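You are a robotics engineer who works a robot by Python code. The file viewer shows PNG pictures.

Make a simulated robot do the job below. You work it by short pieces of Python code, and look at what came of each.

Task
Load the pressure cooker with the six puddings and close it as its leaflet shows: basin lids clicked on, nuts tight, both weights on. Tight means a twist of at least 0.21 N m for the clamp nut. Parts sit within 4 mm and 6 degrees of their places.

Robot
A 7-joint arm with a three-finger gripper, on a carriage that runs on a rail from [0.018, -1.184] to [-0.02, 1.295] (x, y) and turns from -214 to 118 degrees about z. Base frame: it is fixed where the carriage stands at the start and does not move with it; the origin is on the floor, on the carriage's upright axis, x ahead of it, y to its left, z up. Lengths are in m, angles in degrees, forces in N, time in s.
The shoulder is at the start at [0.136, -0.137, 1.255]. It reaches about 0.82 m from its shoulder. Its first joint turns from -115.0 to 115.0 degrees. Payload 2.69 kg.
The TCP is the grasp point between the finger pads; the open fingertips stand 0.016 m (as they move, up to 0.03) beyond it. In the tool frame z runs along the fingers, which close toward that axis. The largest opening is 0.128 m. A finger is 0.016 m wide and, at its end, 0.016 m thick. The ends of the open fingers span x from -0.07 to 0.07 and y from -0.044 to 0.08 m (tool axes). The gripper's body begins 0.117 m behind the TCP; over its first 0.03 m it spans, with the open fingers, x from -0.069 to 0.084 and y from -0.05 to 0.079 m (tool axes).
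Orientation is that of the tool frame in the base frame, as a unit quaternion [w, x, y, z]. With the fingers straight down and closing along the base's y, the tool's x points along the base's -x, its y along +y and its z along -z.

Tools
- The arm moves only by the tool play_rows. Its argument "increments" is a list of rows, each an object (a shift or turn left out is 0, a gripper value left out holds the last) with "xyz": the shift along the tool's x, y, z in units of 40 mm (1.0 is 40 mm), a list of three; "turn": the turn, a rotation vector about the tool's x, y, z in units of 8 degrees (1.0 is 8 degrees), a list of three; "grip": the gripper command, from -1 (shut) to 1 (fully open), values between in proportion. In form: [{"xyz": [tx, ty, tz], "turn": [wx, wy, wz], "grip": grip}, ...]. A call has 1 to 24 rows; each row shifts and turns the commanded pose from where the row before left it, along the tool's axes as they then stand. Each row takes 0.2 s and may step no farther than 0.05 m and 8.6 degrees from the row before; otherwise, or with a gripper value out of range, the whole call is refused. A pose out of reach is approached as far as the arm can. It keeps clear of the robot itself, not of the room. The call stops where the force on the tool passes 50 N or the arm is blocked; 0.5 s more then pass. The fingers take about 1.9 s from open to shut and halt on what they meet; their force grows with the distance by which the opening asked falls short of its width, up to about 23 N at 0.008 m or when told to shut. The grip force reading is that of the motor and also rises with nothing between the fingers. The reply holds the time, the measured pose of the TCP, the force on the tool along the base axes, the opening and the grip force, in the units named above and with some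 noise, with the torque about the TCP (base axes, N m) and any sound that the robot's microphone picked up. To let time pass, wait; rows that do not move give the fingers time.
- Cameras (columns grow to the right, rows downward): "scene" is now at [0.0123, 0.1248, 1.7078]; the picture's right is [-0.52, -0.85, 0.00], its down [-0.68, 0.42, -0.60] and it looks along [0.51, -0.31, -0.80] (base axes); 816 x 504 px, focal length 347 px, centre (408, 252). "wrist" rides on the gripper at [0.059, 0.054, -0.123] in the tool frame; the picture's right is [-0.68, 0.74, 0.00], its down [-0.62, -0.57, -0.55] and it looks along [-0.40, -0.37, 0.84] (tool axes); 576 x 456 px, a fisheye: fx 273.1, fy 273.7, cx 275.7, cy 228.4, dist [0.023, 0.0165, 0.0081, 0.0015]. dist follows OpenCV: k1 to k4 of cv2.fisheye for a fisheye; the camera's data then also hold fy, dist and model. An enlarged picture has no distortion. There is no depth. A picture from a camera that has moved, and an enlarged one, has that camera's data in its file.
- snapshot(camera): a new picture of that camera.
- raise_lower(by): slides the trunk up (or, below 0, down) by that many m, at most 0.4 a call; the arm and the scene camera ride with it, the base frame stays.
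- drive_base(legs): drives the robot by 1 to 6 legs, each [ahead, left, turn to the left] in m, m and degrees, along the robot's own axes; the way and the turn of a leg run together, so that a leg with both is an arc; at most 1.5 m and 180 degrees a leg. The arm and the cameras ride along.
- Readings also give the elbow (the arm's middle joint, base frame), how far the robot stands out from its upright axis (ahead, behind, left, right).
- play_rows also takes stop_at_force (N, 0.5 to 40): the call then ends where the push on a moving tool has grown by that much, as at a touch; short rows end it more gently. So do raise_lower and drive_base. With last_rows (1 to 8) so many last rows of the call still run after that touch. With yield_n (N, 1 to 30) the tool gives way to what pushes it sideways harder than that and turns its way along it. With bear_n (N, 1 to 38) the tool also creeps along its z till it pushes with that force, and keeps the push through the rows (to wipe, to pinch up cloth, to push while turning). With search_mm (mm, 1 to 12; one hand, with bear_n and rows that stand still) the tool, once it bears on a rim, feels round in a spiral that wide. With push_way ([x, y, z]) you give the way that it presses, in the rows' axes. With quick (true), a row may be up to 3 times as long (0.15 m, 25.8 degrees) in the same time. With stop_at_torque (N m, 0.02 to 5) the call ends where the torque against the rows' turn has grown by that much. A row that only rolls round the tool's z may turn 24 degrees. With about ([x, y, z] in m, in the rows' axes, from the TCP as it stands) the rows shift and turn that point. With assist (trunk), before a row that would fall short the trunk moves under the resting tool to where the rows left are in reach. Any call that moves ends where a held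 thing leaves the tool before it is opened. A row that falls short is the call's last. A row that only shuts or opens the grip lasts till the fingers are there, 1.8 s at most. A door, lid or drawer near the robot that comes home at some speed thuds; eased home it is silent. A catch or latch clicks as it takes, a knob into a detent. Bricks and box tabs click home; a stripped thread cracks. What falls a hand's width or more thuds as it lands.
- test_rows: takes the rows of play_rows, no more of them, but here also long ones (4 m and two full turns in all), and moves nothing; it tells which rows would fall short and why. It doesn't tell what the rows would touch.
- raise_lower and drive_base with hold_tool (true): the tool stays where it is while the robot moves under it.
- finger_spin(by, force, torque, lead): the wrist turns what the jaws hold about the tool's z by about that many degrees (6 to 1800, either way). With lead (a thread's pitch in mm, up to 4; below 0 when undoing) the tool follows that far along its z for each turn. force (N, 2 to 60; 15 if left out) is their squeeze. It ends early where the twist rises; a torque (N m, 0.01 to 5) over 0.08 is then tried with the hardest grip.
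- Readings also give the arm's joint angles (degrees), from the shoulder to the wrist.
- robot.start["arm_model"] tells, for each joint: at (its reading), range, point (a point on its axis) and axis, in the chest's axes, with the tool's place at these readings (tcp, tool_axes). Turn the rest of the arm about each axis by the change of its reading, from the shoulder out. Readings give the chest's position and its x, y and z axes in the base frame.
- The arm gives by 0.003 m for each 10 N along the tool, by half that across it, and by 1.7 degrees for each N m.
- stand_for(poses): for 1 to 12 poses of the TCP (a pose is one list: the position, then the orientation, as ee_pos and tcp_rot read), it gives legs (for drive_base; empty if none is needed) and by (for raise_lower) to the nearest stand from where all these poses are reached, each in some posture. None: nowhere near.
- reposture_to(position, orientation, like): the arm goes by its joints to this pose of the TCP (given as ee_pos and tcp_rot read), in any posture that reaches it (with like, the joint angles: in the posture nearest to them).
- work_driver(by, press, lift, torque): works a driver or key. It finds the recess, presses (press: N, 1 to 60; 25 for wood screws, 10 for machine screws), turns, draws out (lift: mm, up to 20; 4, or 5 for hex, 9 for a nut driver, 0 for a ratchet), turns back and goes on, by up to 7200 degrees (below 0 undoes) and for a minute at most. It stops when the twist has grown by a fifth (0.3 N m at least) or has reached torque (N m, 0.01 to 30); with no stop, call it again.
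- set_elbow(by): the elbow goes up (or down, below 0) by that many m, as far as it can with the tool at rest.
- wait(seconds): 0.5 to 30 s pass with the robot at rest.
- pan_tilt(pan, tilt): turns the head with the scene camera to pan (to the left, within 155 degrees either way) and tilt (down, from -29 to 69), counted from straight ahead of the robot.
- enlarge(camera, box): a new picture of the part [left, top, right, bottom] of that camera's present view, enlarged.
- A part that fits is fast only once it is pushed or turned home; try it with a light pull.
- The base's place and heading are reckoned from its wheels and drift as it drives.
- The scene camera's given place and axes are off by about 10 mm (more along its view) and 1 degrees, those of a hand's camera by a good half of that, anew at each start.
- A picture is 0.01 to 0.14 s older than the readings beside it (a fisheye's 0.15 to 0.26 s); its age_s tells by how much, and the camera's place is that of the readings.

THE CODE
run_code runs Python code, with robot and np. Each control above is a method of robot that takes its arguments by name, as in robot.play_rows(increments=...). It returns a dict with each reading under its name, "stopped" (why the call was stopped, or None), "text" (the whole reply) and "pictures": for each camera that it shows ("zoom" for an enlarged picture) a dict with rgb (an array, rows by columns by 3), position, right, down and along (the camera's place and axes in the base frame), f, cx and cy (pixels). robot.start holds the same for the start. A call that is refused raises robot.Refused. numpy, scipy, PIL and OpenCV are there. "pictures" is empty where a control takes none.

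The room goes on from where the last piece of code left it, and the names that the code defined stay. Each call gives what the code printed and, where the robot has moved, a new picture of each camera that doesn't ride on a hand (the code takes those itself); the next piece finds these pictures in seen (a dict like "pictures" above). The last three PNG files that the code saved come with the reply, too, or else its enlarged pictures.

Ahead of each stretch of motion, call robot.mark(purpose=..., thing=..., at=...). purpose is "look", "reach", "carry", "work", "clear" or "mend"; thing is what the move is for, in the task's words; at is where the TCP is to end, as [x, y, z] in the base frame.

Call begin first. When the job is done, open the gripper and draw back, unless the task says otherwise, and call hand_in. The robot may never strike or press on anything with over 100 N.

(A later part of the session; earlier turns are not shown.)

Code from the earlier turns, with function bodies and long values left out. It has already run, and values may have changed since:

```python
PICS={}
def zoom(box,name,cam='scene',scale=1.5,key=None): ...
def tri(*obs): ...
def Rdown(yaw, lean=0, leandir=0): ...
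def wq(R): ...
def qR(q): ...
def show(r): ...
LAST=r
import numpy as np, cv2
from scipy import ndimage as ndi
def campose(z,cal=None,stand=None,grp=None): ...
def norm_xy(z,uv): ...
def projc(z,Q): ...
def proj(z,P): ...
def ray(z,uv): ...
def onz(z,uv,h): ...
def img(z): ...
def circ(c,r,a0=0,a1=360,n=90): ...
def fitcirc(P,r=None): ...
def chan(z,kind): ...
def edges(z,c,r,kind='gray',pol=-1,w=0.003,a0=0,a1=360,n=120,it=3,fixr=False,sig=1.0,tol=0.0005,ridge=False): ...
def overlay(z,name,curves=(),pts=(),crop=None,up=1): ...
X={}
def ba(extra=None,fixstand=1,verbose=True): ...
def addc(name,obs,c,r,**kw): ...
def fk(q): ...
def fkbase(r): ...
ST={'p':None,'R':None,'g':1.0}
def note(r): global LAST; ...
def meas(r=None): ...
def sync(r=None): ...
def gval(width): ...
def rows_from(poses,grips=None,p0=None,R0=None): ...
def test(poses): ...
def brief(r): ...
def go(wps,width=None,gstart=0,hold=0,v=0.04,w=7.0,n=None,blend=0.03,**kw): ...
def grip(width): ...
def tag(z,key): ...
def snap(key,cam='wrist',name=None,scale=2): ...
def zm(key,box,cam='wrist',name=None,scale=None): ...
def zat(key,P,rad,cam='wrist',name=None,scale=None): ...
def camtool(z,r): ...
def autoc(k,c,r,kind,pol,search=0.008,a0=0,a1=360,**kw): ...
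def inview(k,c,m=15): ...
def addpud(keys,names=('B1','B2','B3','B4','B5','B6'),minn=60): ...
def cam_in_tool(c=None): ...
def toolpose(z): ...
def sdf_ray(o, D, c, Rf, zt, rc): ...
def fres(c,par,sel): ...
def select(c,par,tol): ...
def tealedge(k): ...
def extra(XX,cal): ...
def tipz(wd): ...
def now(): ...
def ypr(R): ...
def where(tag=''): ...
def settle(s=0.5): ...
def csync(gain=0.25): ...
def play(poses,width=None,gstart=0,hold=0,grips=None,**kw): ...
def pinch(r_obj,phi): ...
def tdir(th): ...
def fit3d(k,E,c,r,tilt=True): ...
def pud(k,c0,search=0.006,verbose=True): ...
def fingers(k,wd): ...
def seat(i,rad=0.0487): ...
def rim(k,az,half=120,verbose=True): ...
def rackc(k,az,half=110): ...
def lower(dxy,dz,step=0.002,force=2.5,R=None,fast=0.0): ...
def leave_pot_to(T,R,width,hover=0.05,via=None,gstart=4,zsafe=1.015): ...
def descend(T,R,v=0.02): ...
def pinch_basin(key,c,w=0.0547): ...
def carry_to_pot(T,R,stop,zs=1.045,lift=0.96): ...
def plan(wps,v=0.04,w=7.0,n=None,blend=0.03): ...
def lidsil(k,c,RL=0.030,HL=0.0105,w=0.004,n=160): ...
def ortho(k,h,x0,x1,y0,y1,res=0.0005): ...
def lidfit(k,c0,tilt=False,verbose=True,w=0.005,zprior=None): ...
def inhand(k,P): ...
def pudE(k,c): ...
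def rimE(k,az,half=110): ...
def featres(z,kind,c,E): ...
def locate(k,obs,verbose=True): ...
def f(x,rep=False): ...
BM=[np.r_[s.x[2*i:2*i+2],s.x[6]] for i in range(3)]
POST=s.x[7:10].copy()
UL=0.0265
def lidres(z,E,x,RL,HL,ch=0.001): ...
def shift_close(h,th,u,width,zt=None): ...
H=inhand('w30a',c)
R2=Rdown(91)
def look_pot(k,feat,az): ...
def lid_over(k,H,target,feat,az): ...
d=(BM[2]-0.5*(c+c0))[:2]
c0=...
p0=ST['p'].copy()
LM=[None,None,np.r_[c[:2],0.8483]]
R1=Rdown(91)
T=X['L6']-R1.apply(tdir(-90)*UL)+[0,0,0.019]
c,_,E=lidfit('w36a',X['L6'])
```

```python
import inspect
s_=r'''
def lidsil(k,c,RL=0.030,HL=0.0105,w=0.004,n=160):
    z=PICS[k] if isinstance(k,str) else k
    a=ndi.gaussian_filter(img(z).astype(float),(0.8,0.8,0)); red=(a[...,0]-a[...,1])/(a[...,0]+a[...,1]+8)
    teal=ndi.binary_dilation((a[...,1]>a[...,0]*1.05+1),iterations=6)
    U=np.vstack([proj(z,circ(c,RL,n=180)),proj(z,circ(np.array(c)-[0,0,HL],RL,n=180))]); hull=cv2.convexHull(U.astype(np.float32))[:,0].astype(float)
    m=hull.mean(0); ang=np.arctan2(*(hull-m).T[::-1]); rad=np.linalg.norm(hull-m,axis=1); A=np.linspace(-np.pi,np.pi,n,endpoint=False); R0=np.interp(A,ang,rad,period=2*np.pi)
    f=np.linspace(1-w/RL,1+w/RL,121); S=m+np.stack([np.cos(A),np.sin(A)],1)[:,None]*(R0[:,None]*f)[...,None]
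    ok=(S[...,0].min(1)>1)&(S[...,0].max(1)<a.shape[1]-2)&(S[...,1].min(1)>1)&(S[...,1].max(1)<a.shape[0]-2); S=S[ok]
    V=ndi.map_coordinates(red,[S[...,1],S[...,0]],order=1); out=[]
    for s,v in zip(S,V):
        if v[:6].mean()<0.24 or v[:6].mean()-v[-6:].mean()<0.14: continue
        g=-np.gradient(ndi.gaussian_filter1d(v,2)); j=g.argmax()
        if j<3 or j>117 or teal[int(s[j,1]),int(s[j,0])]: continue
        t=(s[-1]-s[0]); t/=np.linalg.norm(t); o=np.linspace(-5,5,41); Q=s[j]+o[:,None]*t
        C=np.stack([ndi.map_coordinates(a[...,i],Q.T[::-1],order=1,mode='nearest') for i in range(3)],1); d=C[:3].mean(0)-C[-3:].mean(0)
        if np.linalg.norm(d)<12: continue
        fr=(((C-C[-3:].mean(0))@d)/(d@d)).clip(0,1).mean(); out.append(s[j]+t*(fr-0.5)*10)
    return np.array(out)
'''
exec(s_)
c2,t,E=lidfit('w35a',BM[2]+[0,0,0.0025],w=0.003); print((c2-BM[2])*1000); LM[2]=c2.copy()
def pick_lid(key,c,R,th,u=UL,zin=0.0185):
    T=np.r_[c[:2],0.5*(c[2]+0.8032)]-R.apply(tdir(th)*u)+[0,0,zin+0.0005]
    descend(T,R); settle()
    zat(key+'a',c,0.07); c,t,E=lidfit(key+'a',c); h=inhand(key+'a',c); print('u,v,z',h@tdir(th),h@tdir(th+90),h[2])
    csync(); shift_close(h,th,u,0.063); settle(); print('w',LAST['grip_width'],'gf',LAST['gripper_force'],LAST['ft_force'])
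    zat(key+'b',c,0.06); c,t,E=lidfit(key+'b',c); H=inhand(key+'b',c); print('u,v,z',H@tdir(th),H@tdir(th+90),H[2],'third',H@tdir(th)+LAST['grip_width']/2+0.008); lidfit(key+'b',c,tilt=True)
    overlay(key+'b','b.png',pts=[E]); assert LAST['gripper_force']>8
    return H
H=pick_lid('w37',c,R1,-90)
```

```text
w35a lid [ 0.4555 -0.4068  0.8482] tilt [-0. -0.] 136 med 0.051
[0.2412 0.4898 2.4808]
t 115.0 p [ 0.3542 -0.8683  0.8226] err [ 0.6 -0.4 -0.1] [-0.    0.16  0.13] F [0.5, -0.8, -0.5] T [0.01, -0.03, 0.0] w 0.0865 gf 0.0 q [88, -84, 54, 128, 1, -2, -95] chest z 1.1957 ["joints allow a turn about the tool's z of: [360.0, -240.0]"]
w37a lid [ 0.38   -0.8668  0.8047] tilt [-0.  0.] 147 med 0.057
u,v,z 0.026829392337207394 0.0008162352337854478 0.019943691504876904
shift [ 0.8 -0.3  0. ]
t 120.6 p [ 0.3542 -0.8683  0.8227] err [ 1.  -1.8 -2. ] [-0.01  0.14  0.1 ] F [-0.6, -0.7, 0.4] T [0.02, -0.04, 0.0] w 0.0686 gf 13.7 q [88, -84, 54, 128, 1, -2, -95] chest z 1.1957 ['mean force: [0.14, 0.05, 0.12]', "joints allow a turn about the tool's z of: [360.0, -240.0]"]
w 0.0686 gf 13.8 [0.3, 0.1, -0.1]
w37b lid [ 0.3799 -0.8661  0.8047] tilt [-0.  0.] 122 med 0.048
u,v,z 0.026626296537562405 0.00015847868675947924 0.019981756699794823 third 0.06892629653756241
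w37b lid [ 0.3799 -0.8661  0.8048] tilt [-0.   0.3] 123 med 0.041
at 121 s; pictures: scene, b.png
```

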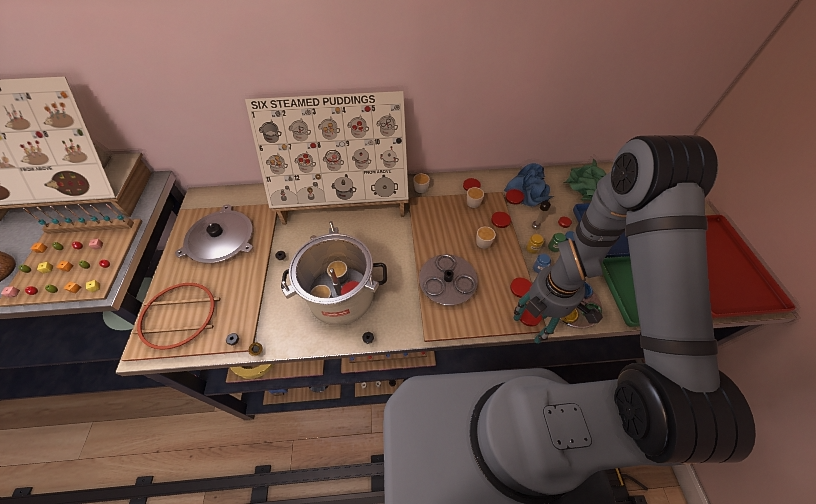

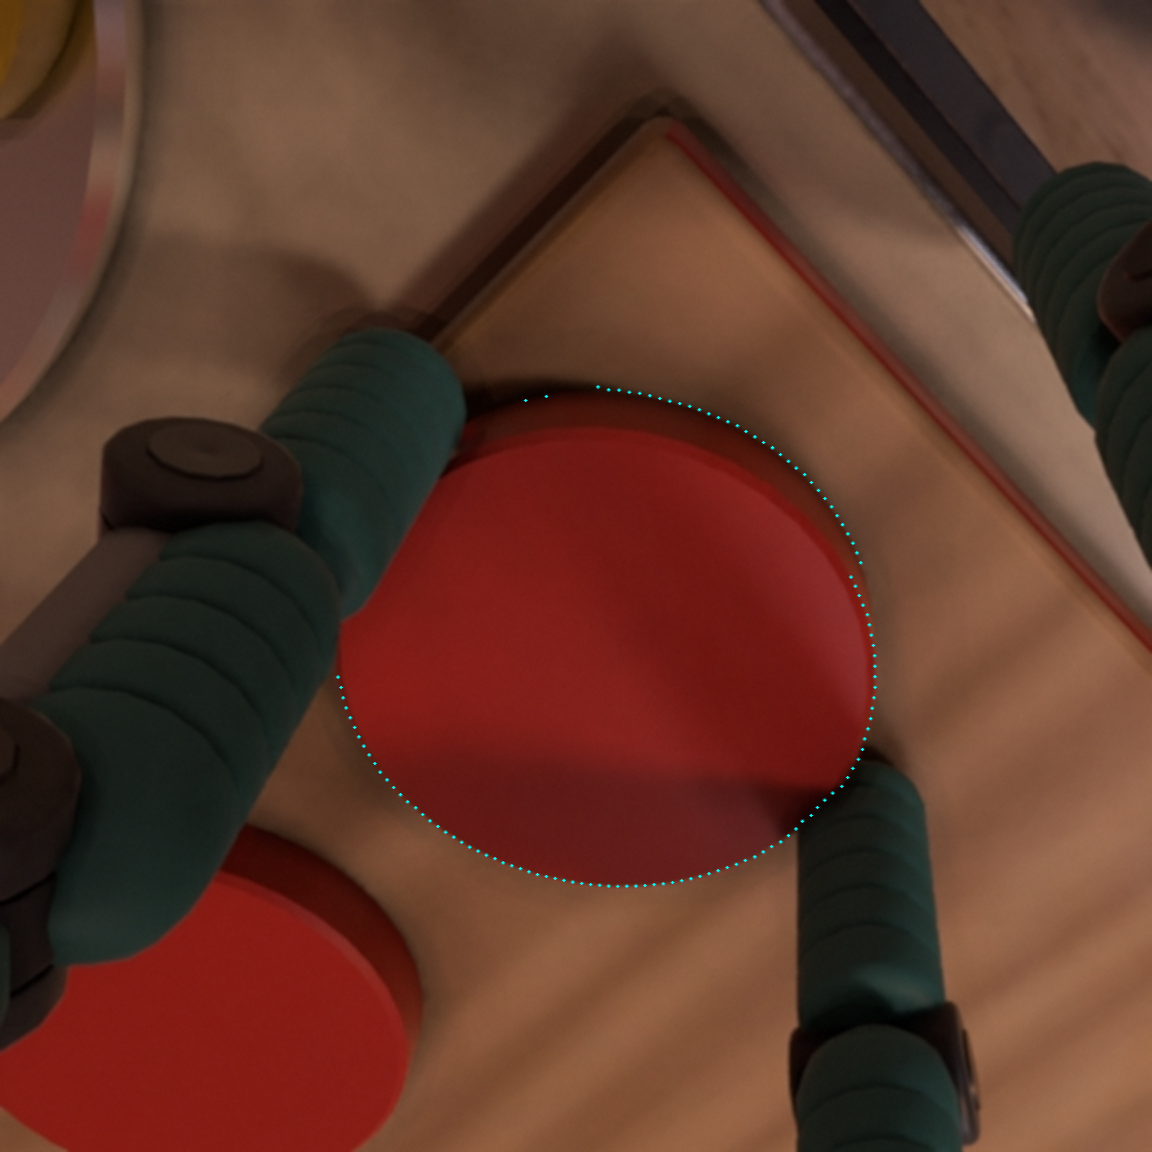

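```python
R2=Rdown(91.5)
T=BM[0]+[0,0,0.0025]-R2.apply(H)
robot.mark(purpose='carry',thing='basin lid',at=T.tolist())
p,R=carry_to_pot(T,R2,0.895,zs=1.02,lift=0.93)
zm('w38a',[150,70,400,300])
c,c0=lid_over('w38a',H,BM[0],[('lid',LM[2]),('pud',BM[1])],226)
```

```text
24 every row is in reach
t 126.3 p [ 0.5016 -0.3682  0.8945] err [ 0.3 -4.8 -0.5] [ 0.16 -0.16 -0.04] F [-0.6, 0.0, 0.0] T [-0.01, 0.03, -0.01] w 0.0686 gf 13.6 q [16, -70, 61, 70, -15, 56, -54] chest z 1.1957 ["joints allow a turn about the tool's z of: [230.0, -110.0]"]
 cam pose [ 0.5023 -0.3671  0.8944] yaw,lean x,y [-268.51    0.06    0.21] err mm [ 1.  -3.7 -0.6] [ 0.21 -0.06 -0.01]
w38a pose fix [0. 0. 0.] [-0.5  1.6 -0.5] res [('lid', 117, 0.04)]
w38a lid [ 0.5284 -0.3647  0.874 ] tilt [-0. -0.] 123 med 0.106
w38a lid [ 0.5285 -0.3648  0.8737] tilt [-0.3 -0.7] 122 med 0.104
in hand [ 0.0001 -0.0267  0.02  ] was [ 0.0002 -0.0266  0.02  ] | to target (fit) [ -0.53   1.89 -28.24] (by H) [ -0.46   2.   -28.23]
at 127 s; pictures: scene, a.png
```

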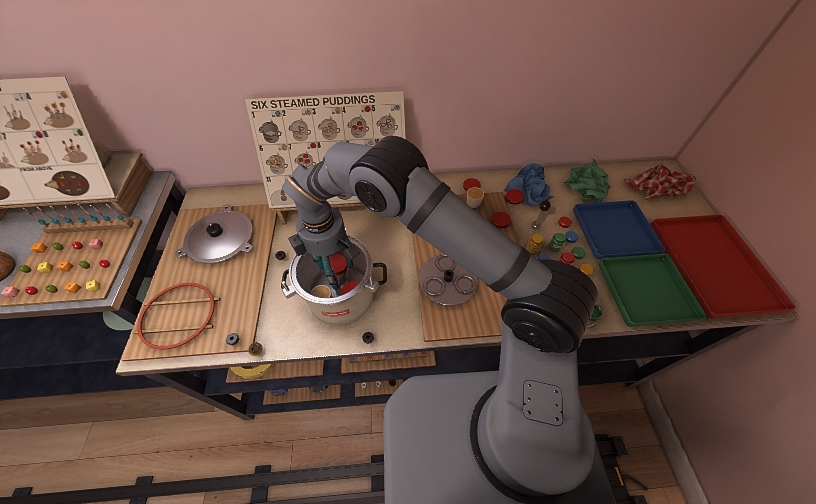

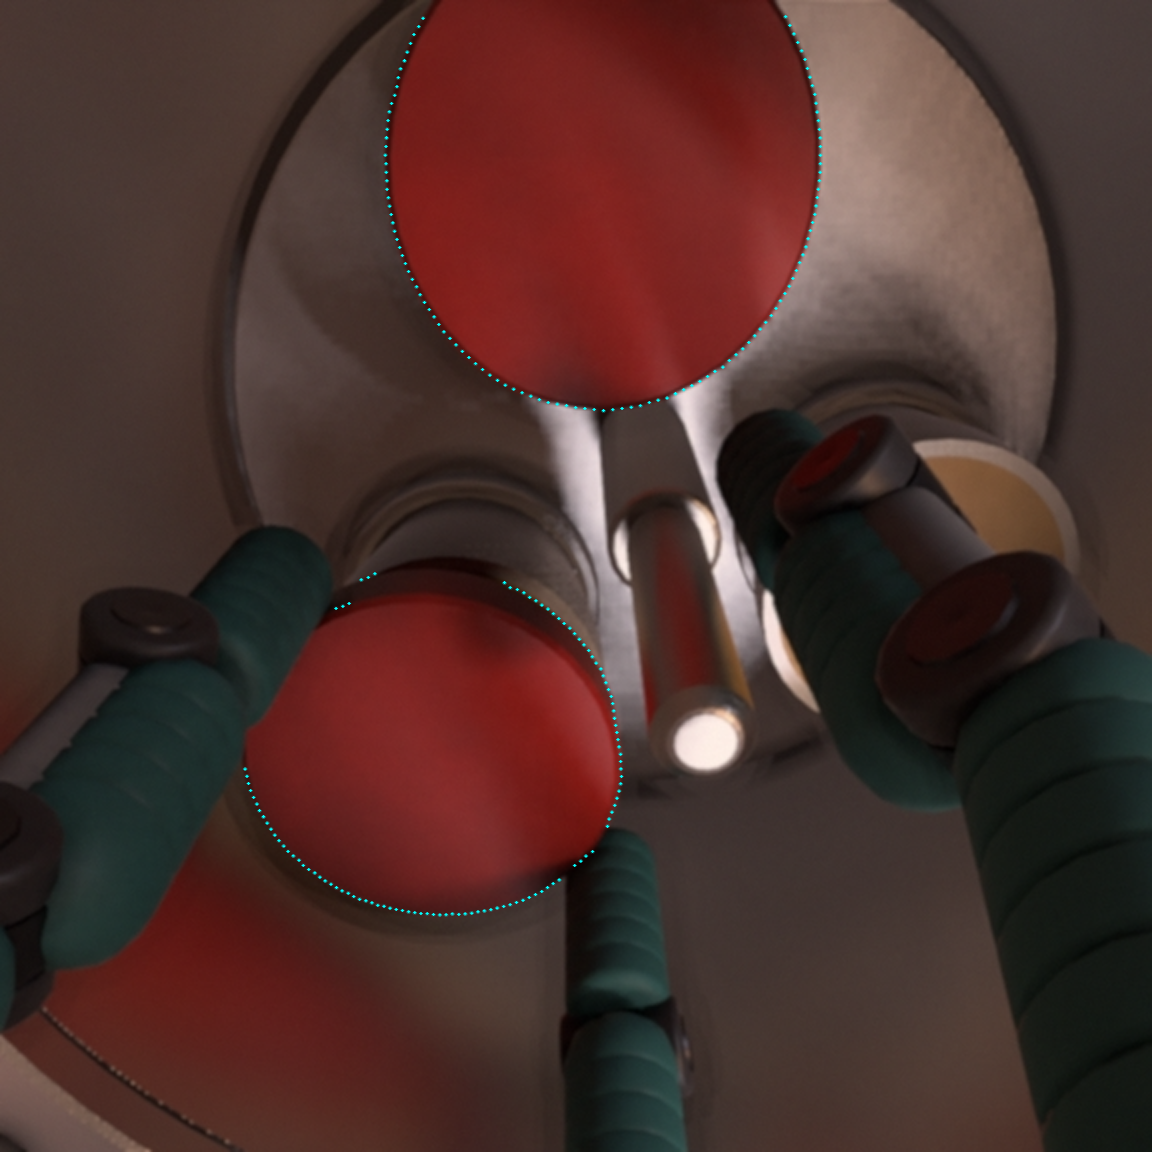

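```python
print('post resid',(onz('w38a',(706,742),POST[2])-POST)*1000)
csync(); p0=ST['p'].copy()
r=go([(p0+[-0.0005,0.0018,-0.0282+0.011+0.002],R2)],v=0.008); settle()
zm('w39a',[150,50,420,320])
```

```text
post resid [0.3498 0.0597 0.    ]
t 127.8 p [ 0.5006 -0.3649  0.8777] err [-1.2  0.4 -1.5] [ 0.24 -0.08  0.12] F [-0.6, 0.0, 0.2] T [0.01, 0.0, -0.01] w 0.0686 gf 13.6 q [16, -70, 63, 70, -14, 54, -53] chest z 1.1957 ["joints allow a turn about the tool's z of: [230.0, -120.0]"]
at 128 s; pictures: scene, 319_zoom.png
```

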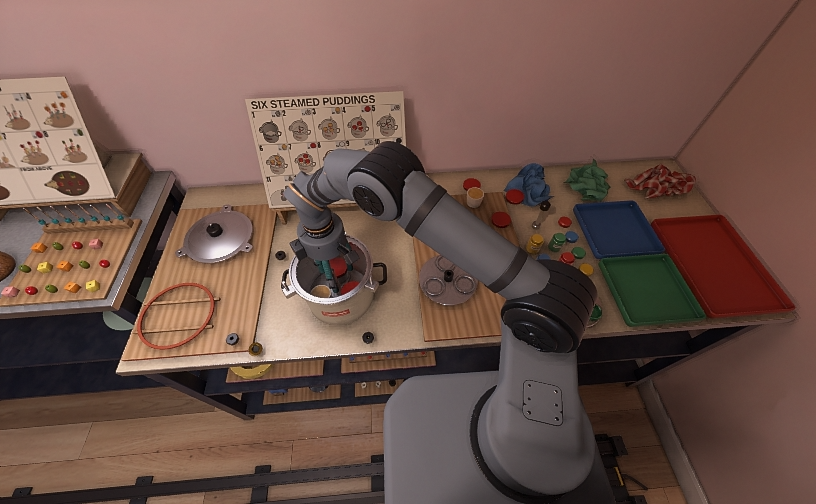

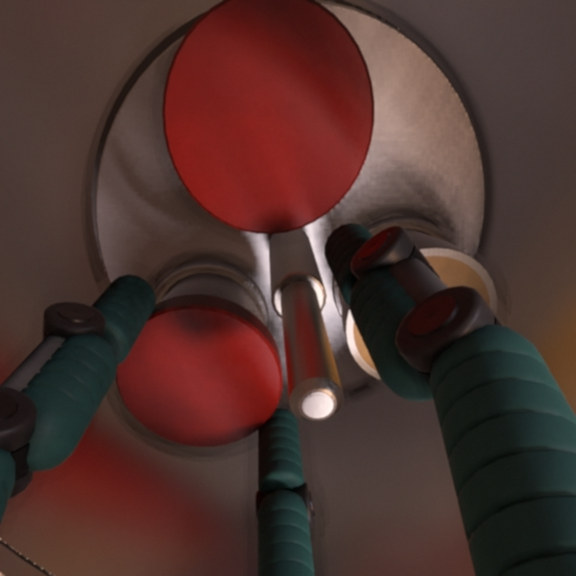

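```python
c,c0=lid_over('w39a',H,BM[0],[('lid',LM[2]),('pud',BM[1])],226)
print(proj('w39a',POST))
```

```text
w39a pose fix [-0.02 -0.01  0.15] [ 0.6  0.9 -0.5] res [('lid', 134, 0.05), ('pud', 60, 0.07)]
w39a lid [ 0.5272 -0.3625  0.858 ] tilt [ 0. -0.] 112 med 0.063
w39a lid [ 0.5272 -0.3627  0.8581] tilt [ 0.4 -0.5] 111 med 0.045
in hand [-0.0001 -0.0268  0.0202] was [ 0.0002 -0.0266  0.02  ] | to target (fit) [  0.74  -0.3  -12.28] (by H) [  0.93  -0.07 -12.53]
[[637.0709 808.8081]]
at 128 s; pictures: a.png
```

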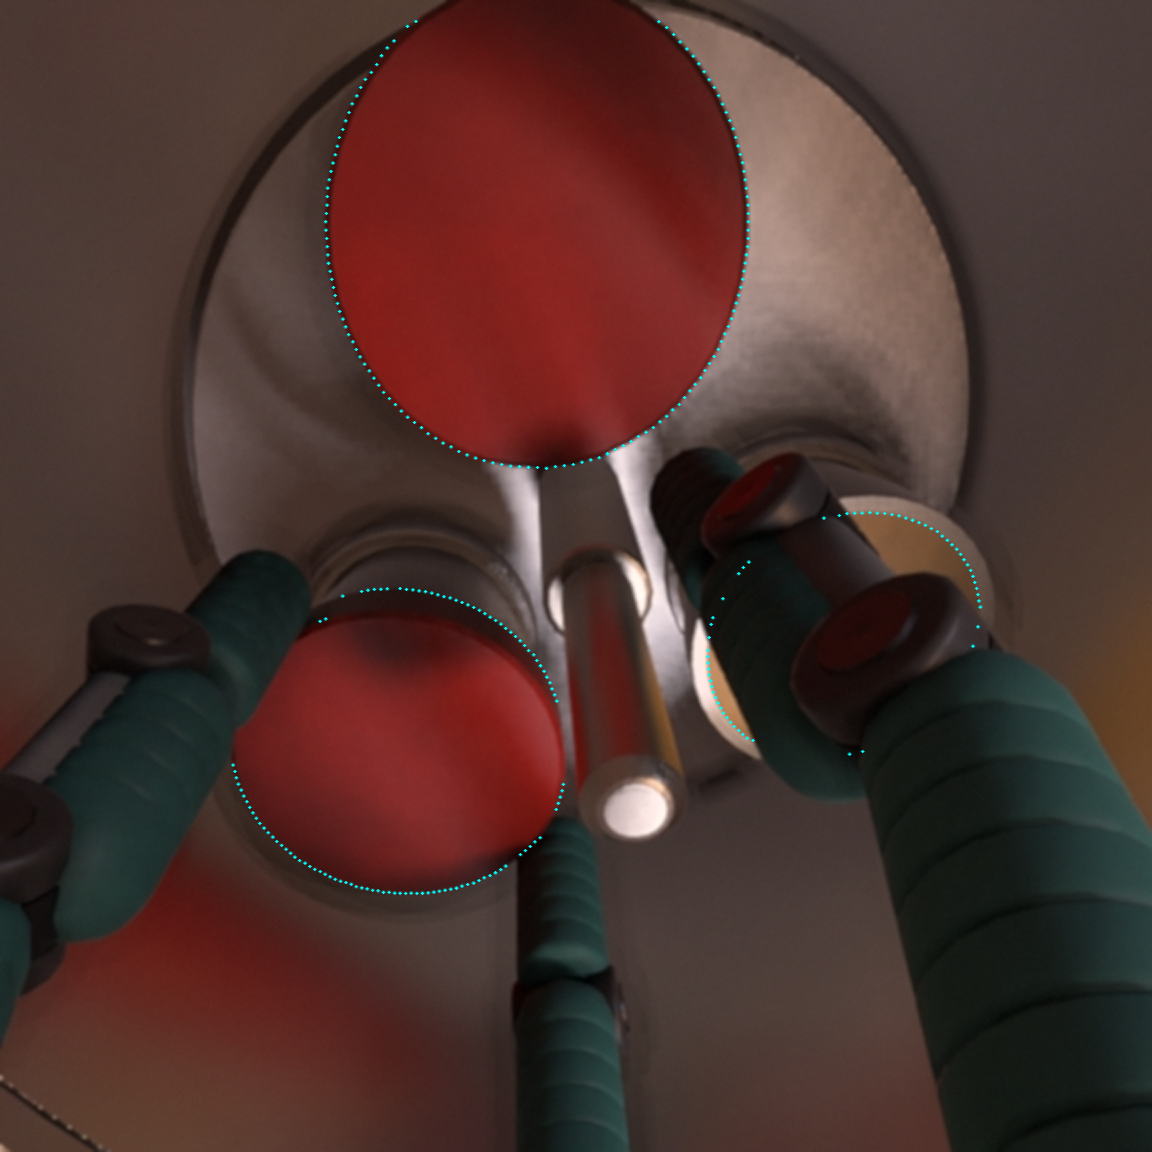

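```python
def press_lid(d,gap,force=6):
    """gap: lid top over basin top now"""
    csync(); p0=ST['p'].copy(); R=ST['R']; d=np.r_[d[:2],0]
    robot.mark(purpose='work',thing='basin lid',at=(p0+d-[0,0,gap-0.0025]).tolist())
    zs=np.r_[0,np.arange(0.0015,gap+0.003,0.0015)]
    r=play([(p0+d-[0,0,z],R) for z in zs],stop_at_force=force)
    snapped='snap' in r['text']; r=settle(); brief(r); return snapped or 'snap' in r['text']
print(press_lid([0.0008,-0.0002],0.0124))
zm('w40a',[150,50,420,320]);
```

```text
t 131.1 p [ 0.5024 -0.3654  0.8689] err [ 1.8 -0.8  5.2] [ 0.11 -0.15  0.12] F [-0.8, 0.3, 1.3] T [0.01, 0.0, 0.01] w 0.0686 gf 13.1 q [16, -69, 65, 70, -14, 53, -52] chest z 1.1956 ["joints allow a turn about the tool's z of: [230.0, -120.0]", 'heard: snap', "stopped in row 11: the force on the tool changed by as much as was asked; the commanded pose now lies on the row's line, as far along as the tool got"]
STOPPED stopped in row 11: the force on the tool changed by as much as was asked; the commanded pose now lies on the row's line, as far along as the tool got
t 131.6 p [ 0.5025 -0.3654  0.8689] err [ 1.5 -1.4  0.4] [ 0.08 -0.06  0.1 ] F [-0.4, -1.1, 0.3] T [-0.01, -0.05, -0.01] w 0.0686 gf 13.6 q [16, -69, 65, 70, -14, 53, -52] chest z 1.1957 ['mean force: [-0.21, -0.76, 0.8]']
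True
at 132 s; pictures: scene, 325_zoom.png
```

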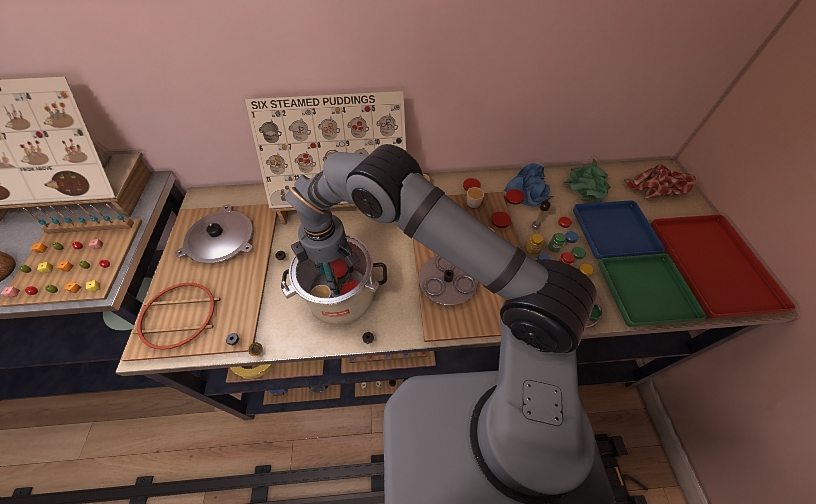

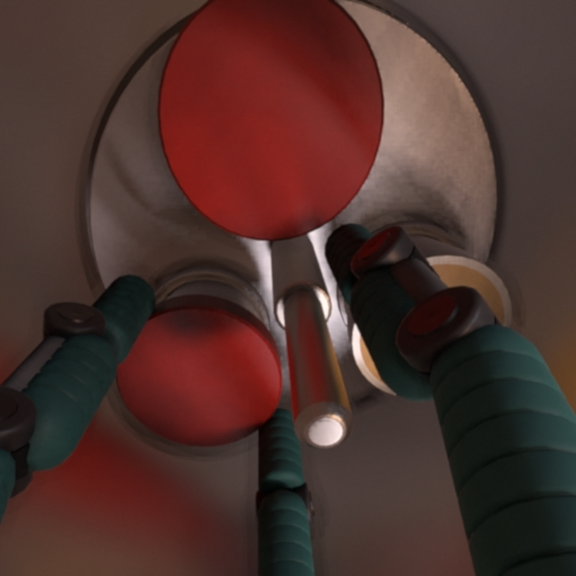

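```python
c,c0=lid_over('w40a',H,BM[0],[('lid',LM[2]),('pud',BM[1])],226)
```

```text
w40a pose fix [-0.04  0.    0.08] [ 0.1  0.6 -0.2] res [('lid', 129, 0.08), ('pud', 57, 0.05)]
w40a lid [ 0.528  -0.3624  0.8478] tilt [0. 0.] 122 med 0.065
w40a lid [ 0.5279 -0.3625  0.8482] tilt [0.5 0.2] 122 med 0.051
in hand [-0.0002 -0.027   0.0205] was [ 0.0002 -0.0266  0.02  ] | to target (fit) [-0.11 -0.45 -2.  ] (by H) [ 0.2  -0.12 -2.57]
at 132 s; pictures: a.png
```

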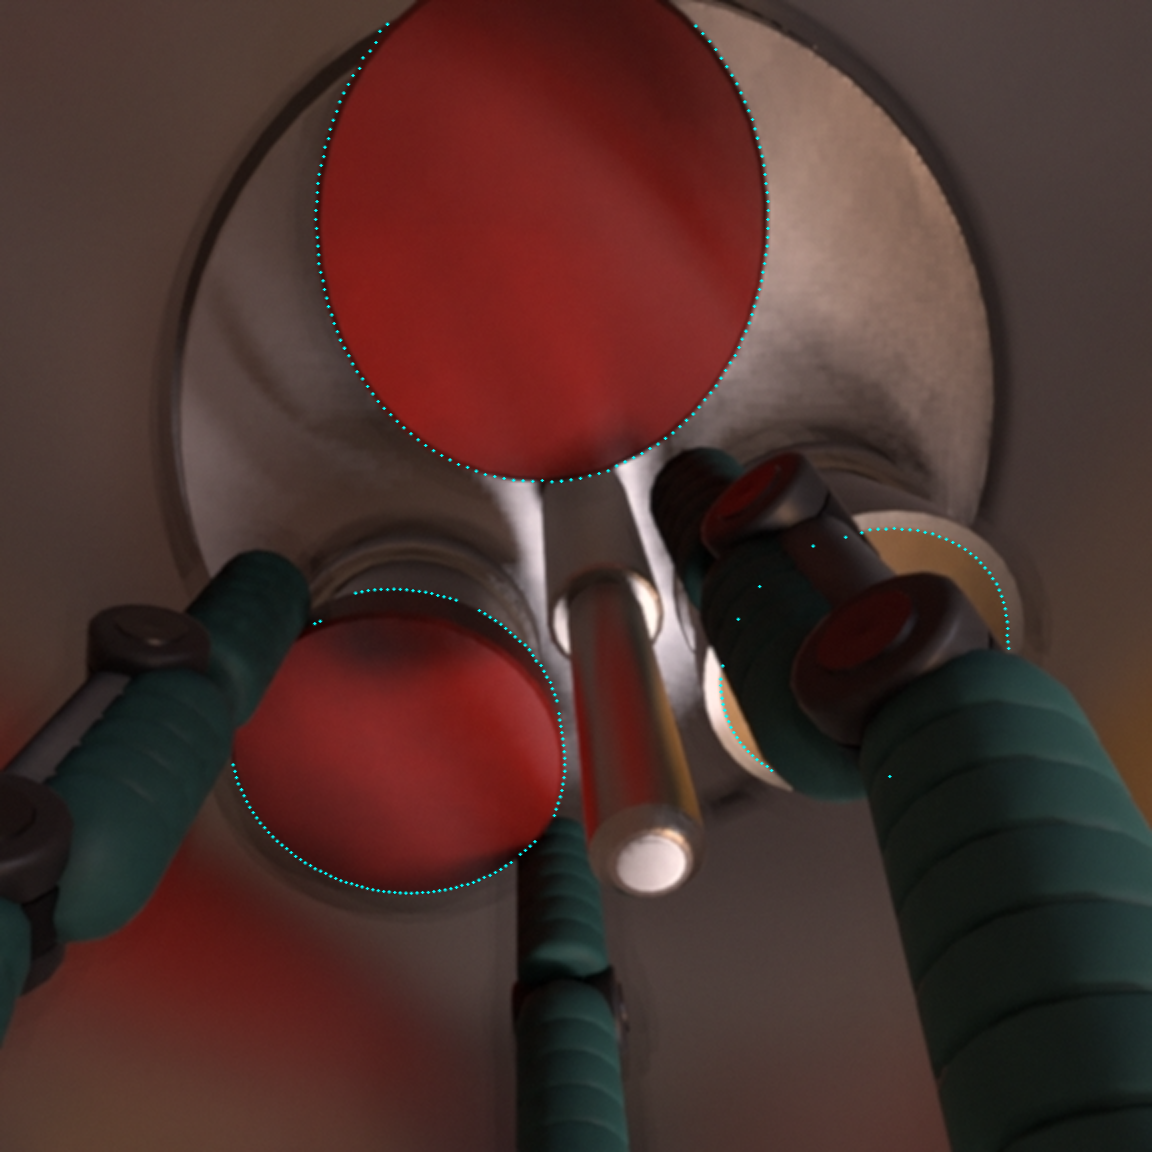

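```python
def pull_check(up=0.002):
    p0=ST['p'].copy(); R=ST['R']
    r=play([(p0+[0,0,up],R)],hold=1); r=settle(0.8); f=r['mean force'][2]; print('pull: mean force',r['mean force'],'(basin + lid weigh about 1.1 N)')
    return p0,f
def let_go(p0,width,thing):
    R=ST['R']; robot.mark(purpose='clear',thing=thing,at=[p0[0],p0[1],1.015])
    return play([(p0,R)]*6,grips=[None,None,gval(width),None,None,None])
p0,f=pull_check(); assert f<-0.55
let_go(p0-[0,0,0.0003],0.081,'basin lid'); settle()
zm('w41a',[150,50,420,320])
R1=Rdown(30); T=X['L5']-R1.apply(tdir(30)*UL)+[0,0,0.019]
robot.mark(purpose='reach',thing='basin lid',at=T.tolist())
leave_pot_to(T,R1,0.086,hover=0.06)
settle(); where()
zat('w42a',X['L5'],0.07,name='a.png')
```

```text
t 132.3 p [ 0.5018 -0.3638  0.8695] err [ 0.8  0.2 -1. ] [0.16 0.02 0.1 ] F [0.4, 0.1, -1.2] T [-0.01, 0.0, 0.0] w 0.0686 gf 13.2 q [16, -69, 64, 70, -14, 53, -53] chest z 1.1957 ["joints allow a turn about the tool's z of: [230.0, -120.0]"]
pull: mean force [0.2, -0.05, -1.31] (basin + lid weigh about 1.1 N)
t 134.6 p [ 0.5012 -0.3638  0.8659] err [ 0.2  0.2 -2.3] [ 0.08 -0.06 -0.07] F [-0.1, -0.4, -1.2] T [0.01, 0.0, -0.03] w 0.081 gf 0.1 q [16, -69, 65, 70, -14, 53, -52] chest z 1.1957 ['mean force: [0.08, 0.12, 0.08]', "joints allow a turn about the tool's z of: [230.0, -120.0]"]
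19 every row is in reach
t 139.3 p [ 0.4908 -0.8666  0.8844] err [ 1.3 -0.5  2.6] [-0.03  0.11 -0.09] F [-0.5, 0.6, 0.0] T [-0.02, -0.01, 0.01] w 0.0863 gf 0.0 q [71, -67, 48, 106, -7, 30, -42] chest z 1.1956 ["joints allow a turn about the tool's z of: [210.0, -130.0]"]
 cam pose [ 0.4907 -0.8666  0.8839] yaw,lean x,y [29.87  0.05 -0.02] err mm [ 1.2 -0.5  2.1] [-0.02 -0.05 -0.13]
at 140 s; pictures: scene, a.png
```

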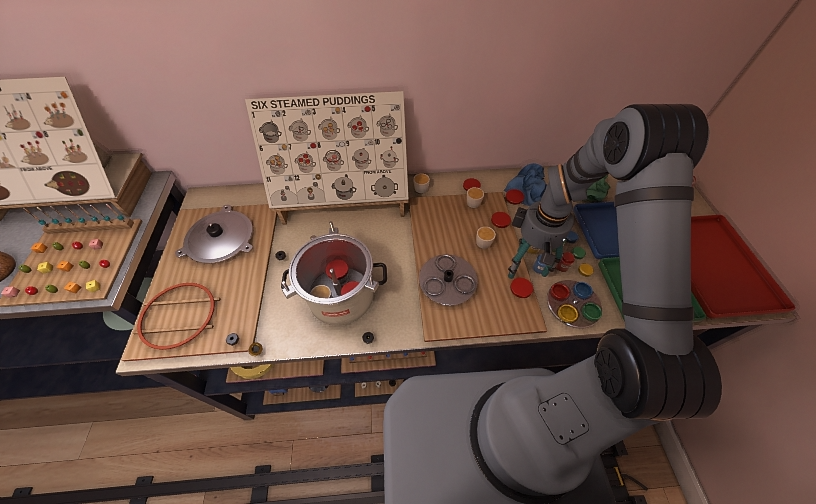

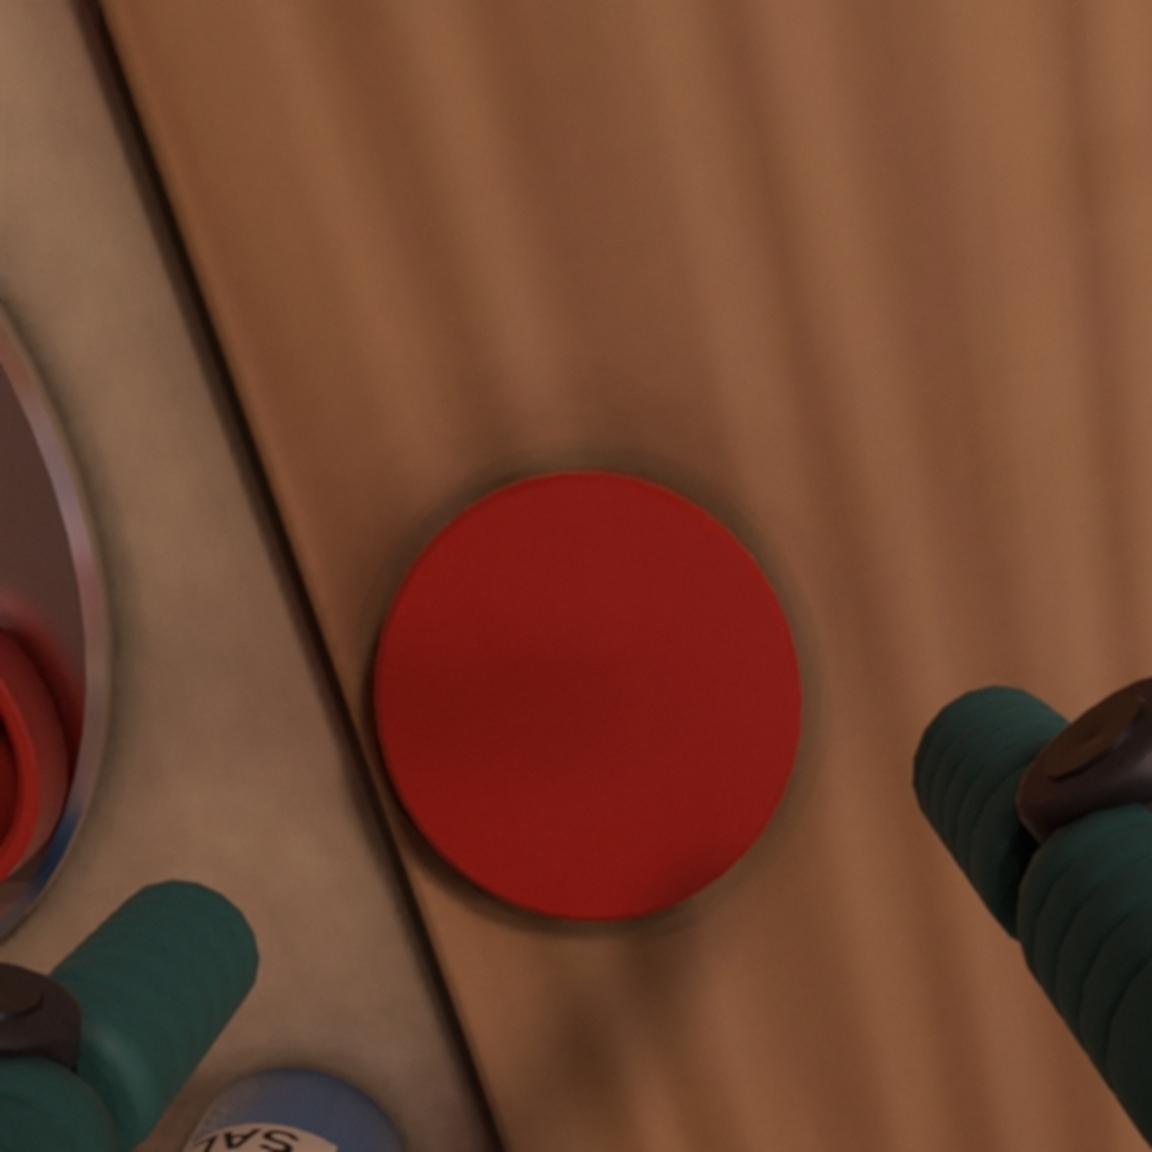

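```python
look_pot('w41a',[('lid',LM[2]),('pud',BM[1])],226)
c2,t,E=lidfit('w41a',BM[0]+[0,0,0.0025],w=0.003,zprior=0.8482); print((c2-BM[0])*1000); LM[0]=c2.copy()
c,_,E=lidfit('w42a',X['L5'])
```

```text
w41a pose fix [-0.15  0.01  0.09] [0.3 0.2 0. ] res [('lid', 129, 0.13), ('pud', 63, 0.08)]
w41a lid [ 0.5279 -0.3625  0.848 ] tilt [0. 0.] 147 med 0.078
[0.033  0.3132 2.2139]
w42a lid [ 0.4625 -0.8669  0.8031] tilt [0. 0.] 160 med 0.056
at 140 s; pictures: none, as the robot has not moved
```

```python
H=pick_lid('w43',c,R1,30)
R2=Rdown(-28.6)
T=BM[1]+[0,0,0.0025]-R2.apply(H)
robot.mark(purpose='carry',thing='basin lid',at=T.tolist())
p,R=carry_to_pot(T,R2,0.895,zs=1.02,lift=0.93)
zm('w44a',[160,110,420,320])
c,c0=lid_over('w44a',H,BM[1],[('lid',LM[2]),('lid',LM[0])],106); print(proj('w44a',POST))
```

```text
t 141.2 p [ 0.4899 -0.8666  0.8228] err [0.9 0.3 0.6] [-0.11 -0.03  0.02] F [0.2, -1.1, -0.3] T [0.02, 0.0, -0.01] w 0.0863 gf 0.1 q [73, -70, 60, 102, -5, 21, -39] chest z 1.1997 ["joints allow a turn about the tool's z of: [210.0, -130.0]"]
w43a lid [ 0.4626 -0.8661  0.8043] tilt [ 0. -0.] 160 med 0.064
u,v,z 0.02609685144153541 -0.0008786506923397517 0.018412607824587812
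shift [ 0.1 -1.   0. ]
t 143.2 p [ 0.4885 -0.8689  0.823 ] err [-0.6 -2.7  0.2] [-0.11  0.    0.06] F [0.0, -0.4, 0.6] T [0.01, -0.02, 0.02] w 0.0701 gf 18.0 q [73, -69, 60, 102, -5, 21, -39] chest z 1.1997 ['mean force: [-0.21, 0.21, 0.33]', "joints allow a turn about the tool's z of: [210.0, -130.0]"]
w 0.0701 gf 17.9 [-0.2, 0.4, 0.0]
w43b lid [ 0.4625 -0.8668  0.8034] tilt [ 0. -0.] 149 med 0.056
u,v,z 0.02560484568386941 4.510820603694854e-05 0.018648398065887778 third 0.0686548456838694
w43b lid [ 0.4625 -0.8669  0.8037] tilt [ 0.5 -0.4] 149 med 0.051
24 every row is in reach
t 148.9 p [ 0.469  -0.3468  0.8928] err [ 1.2 -1.2 -2.2] [-0.08  0.14  0.11] F [0.5, -0.3, -0.3] T [0.0, 0.0, 0.03] w 0.0701 gf 17.7 q [18, -75, 62, 70, -15, 56, 71] chest z 1.1974 ["joints allow a turn about the tool's z of: [100.0, -240.0]"]
 cam pose [ 0.4685 -0.3456  0.8939] yaw,lean x,y [-28.5   -0.13  -0.2 ] err mm [ 0.7  0.  -1.1] [-0.2   0.13  0.1 ]
w44a pose fix [0.   0.01 0.1 ] [-0.  -0.3 -0.4] res [('lid', 138, 0.12), ('lid', 101, 0.06)]
w44a lid [ 0.4551 -0.3243  0.8747] tilt [0. 0.] 139 med 0.042
w44a lid [ 0.4551 -0.3243  0.8745] tilt [0.3 0.4] 141 med 0.044
in hand [0.0222 0.0127 0.0188] was [0.0222 0.0128 0.0186] | to target (fit) [ -0.62   0.48 -28.93] (by H) [ -0.68   0.39 -29.05]
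[[505.1548 831.3677]]
at 149 s; pictures: scene, b.png, a.png
```

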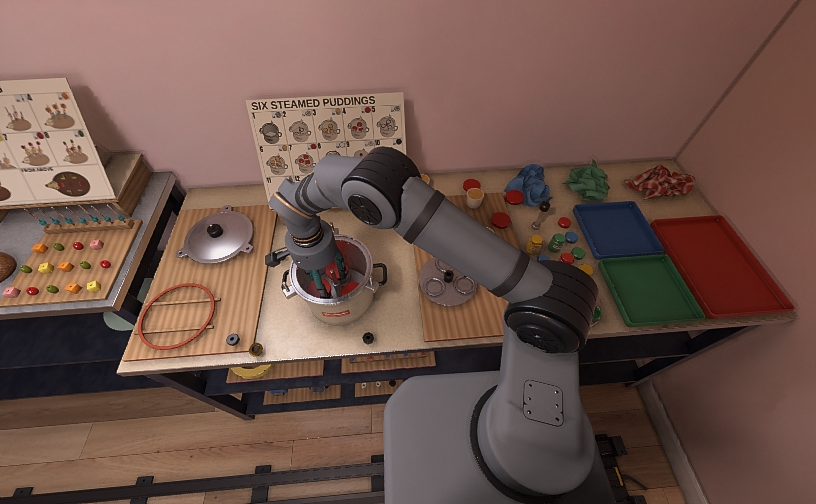

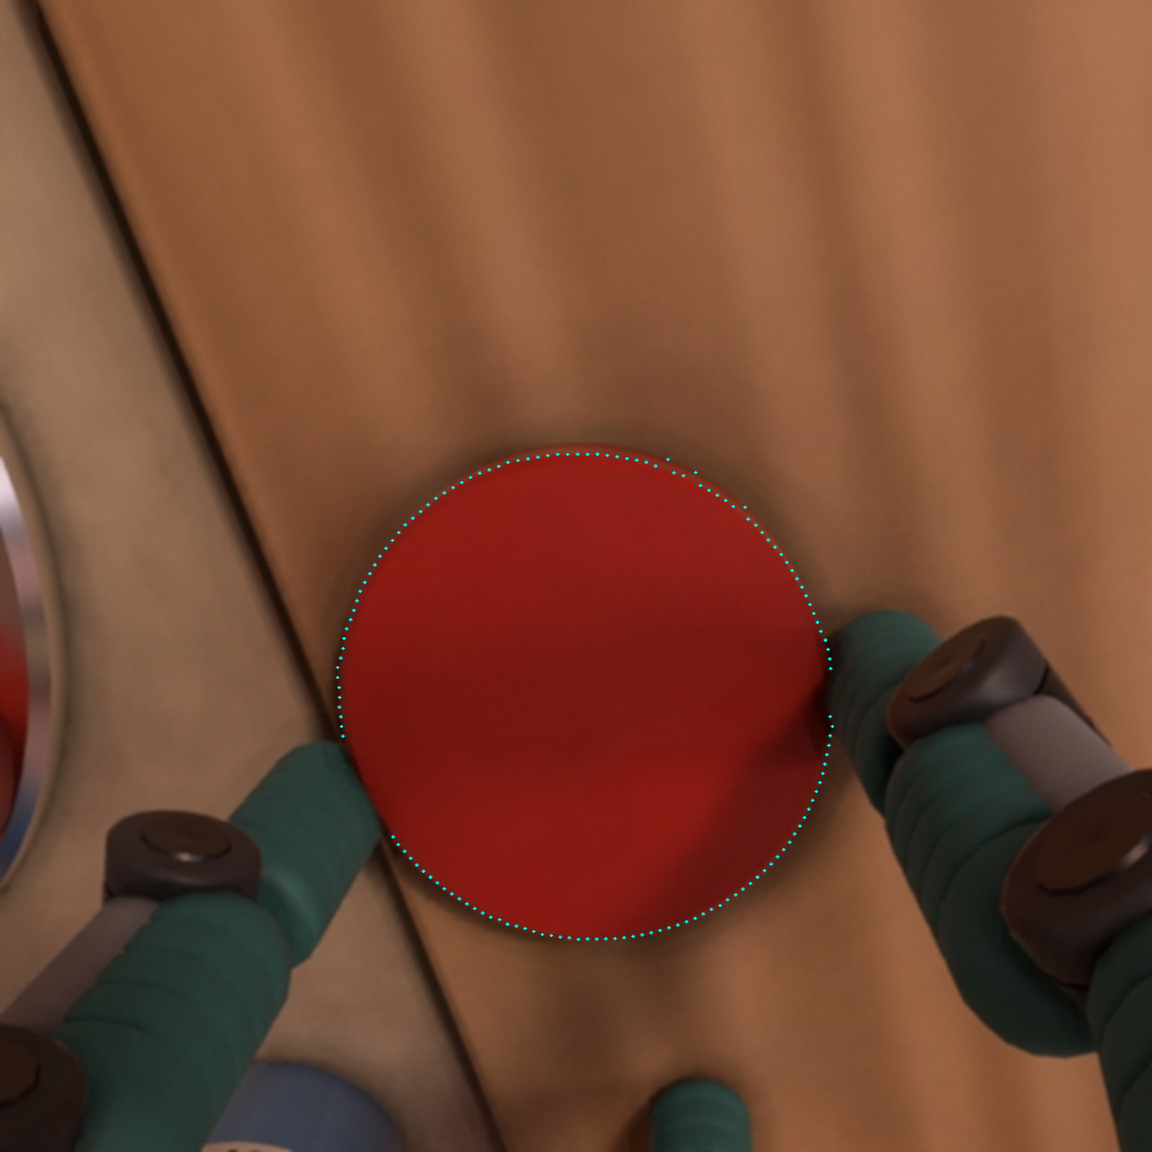

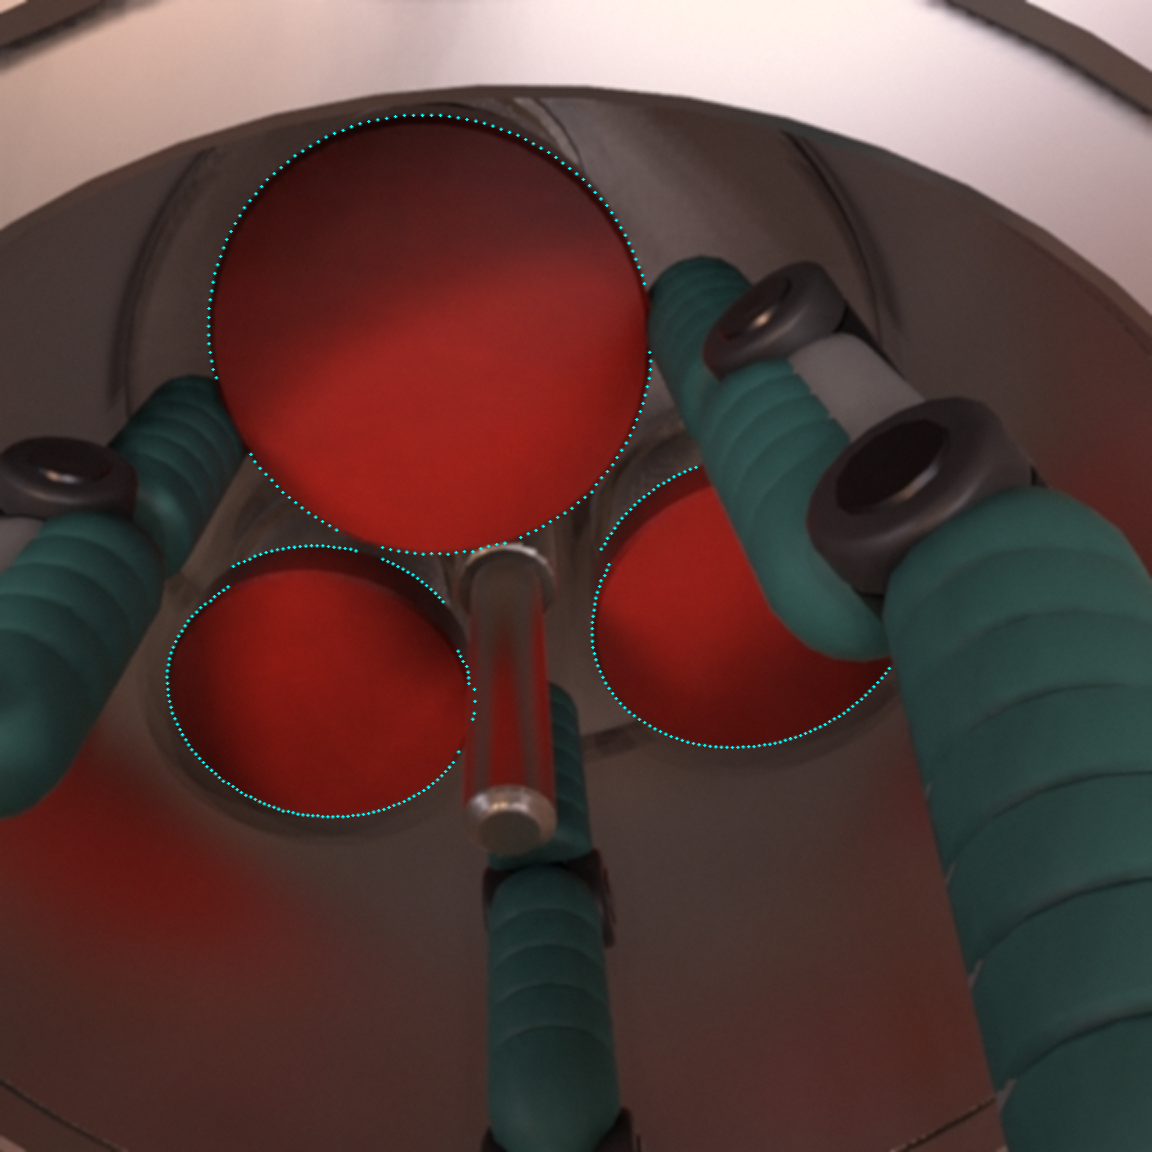

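```python
csync(); p0=ST['p'].copy()
r=go([(p0+[-0.0006,0.0004,-0.029+0.011+0.002],R2)],v=0.008); settle()
zm('w45a',[160,110,420,320])
c,c0=lid_over('w45a',H,BM[1],[('lid',LM[2]),('lid',LM[0])],106); print(proj('w45a',POST))
d=BM[1]-0.5*(c+c0); assert np.linalg.norm(d[:2])<0.002
sn=press_lid(d,-d[2]); print('snap',sn)
zm('w46a',[160,110,420,320])
c,c0=lid_over('w46a',H,BM[1],[('lid',LM[2]),('lid',LM[0])],106)
```

```text
t 150.5 p [ 0.468  -0.347   0.8773] err [ 0.1 -1.8 -0.6] [-0.08  0.14  0.11] F [0.2, 1.2, -1.1] T [0.0, 0.02, -0.01] w 0.0701 gf 17.3 q [17, -76, 64, 70, -14, 54, 72] chest z 1.1974 ["joints allow a turn about the tool's z of: [100.0, -240.0]"]
w45a pose fix [-0.    0.02  0.18] [ 0.6 -0.1  0.1] res [('lid', 140, 0.13), ('lid', 100, 0.08)]
w45a lid [ 0.4541 -0.3236  0.8593] tilt [0. 0.] 118 med 0.049
w45a lid [ 0.4542 -0.3235  0.8591] tilt [0.2 0.4] 118 med 0.042
in hand [0.0222 0.0127 0.0188] was [0.0222 0.0128 0.0186] | to target (fit) [  0.32  -0.22 -13.5 ] (by H) [  0.25  -0.3  -13.61]
[[511.5117 932.9839]]
t 153.9 p [ 0.4685 -0.3475  0.8675] err [ 1.3 -2.   6. ] [0.29 0.03 0.1 ] F [0.0, 0.1, 0.9] T [0.03, -0.01, -0.06] w 0.0701 gf 17.9 q [18, -76, 65, 70, -14, 52, 72] chest z 1.1973 ["joints allow a turn about the tool's z of: [100.0, -240.0]", 'heard: snap', "stopped in row 12: the force on the tool changed by as much as was asked; the commanded pose now lies on the row's line, as far along as the tool got"]
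STOPPED stopped in row 12: the force on the tool changed by as much as was asked; the commanded pose now lies on the row's line, as far along as the tool got
t 154.4 p [ 0.4685 -0.3476  0.8676] err [ 0.7 -2.5  1. ] [-0.22  0.01  0.07] F [0.4, 2.4, 0.6] T [0.13, -0.02, 0.0] w 0.0701 gf 18.0 q [18, -76, 65, 69, -14, 53, 72] chest z 1.1974 ['mean force: [0.62, 1.5, 0.12]']
snap True
w46a pose fix [-0.    0.04  0.12] [ 0.1 -0.9 -0.7] res [('lid', 135, 0.12), ('lid', 96, 0.08)]
w46a lid [ 0.4542 -0.3233  0.8485] tilt [0. 0.] 107 med 0.04
w46a lid [ 0.4542 -0.3233  0.8484] tilt [0.1 0.4] 107 med 0.037
in hand [0.0223 0.0128 0.0187] was [0.0222 0.0128 0.0186] | to target (fit) [ 0.29 -0.46 -2.72] (by H) [ 0.18 -0.43 -2.81]
at 154 s; pictures: scene, a.png
```

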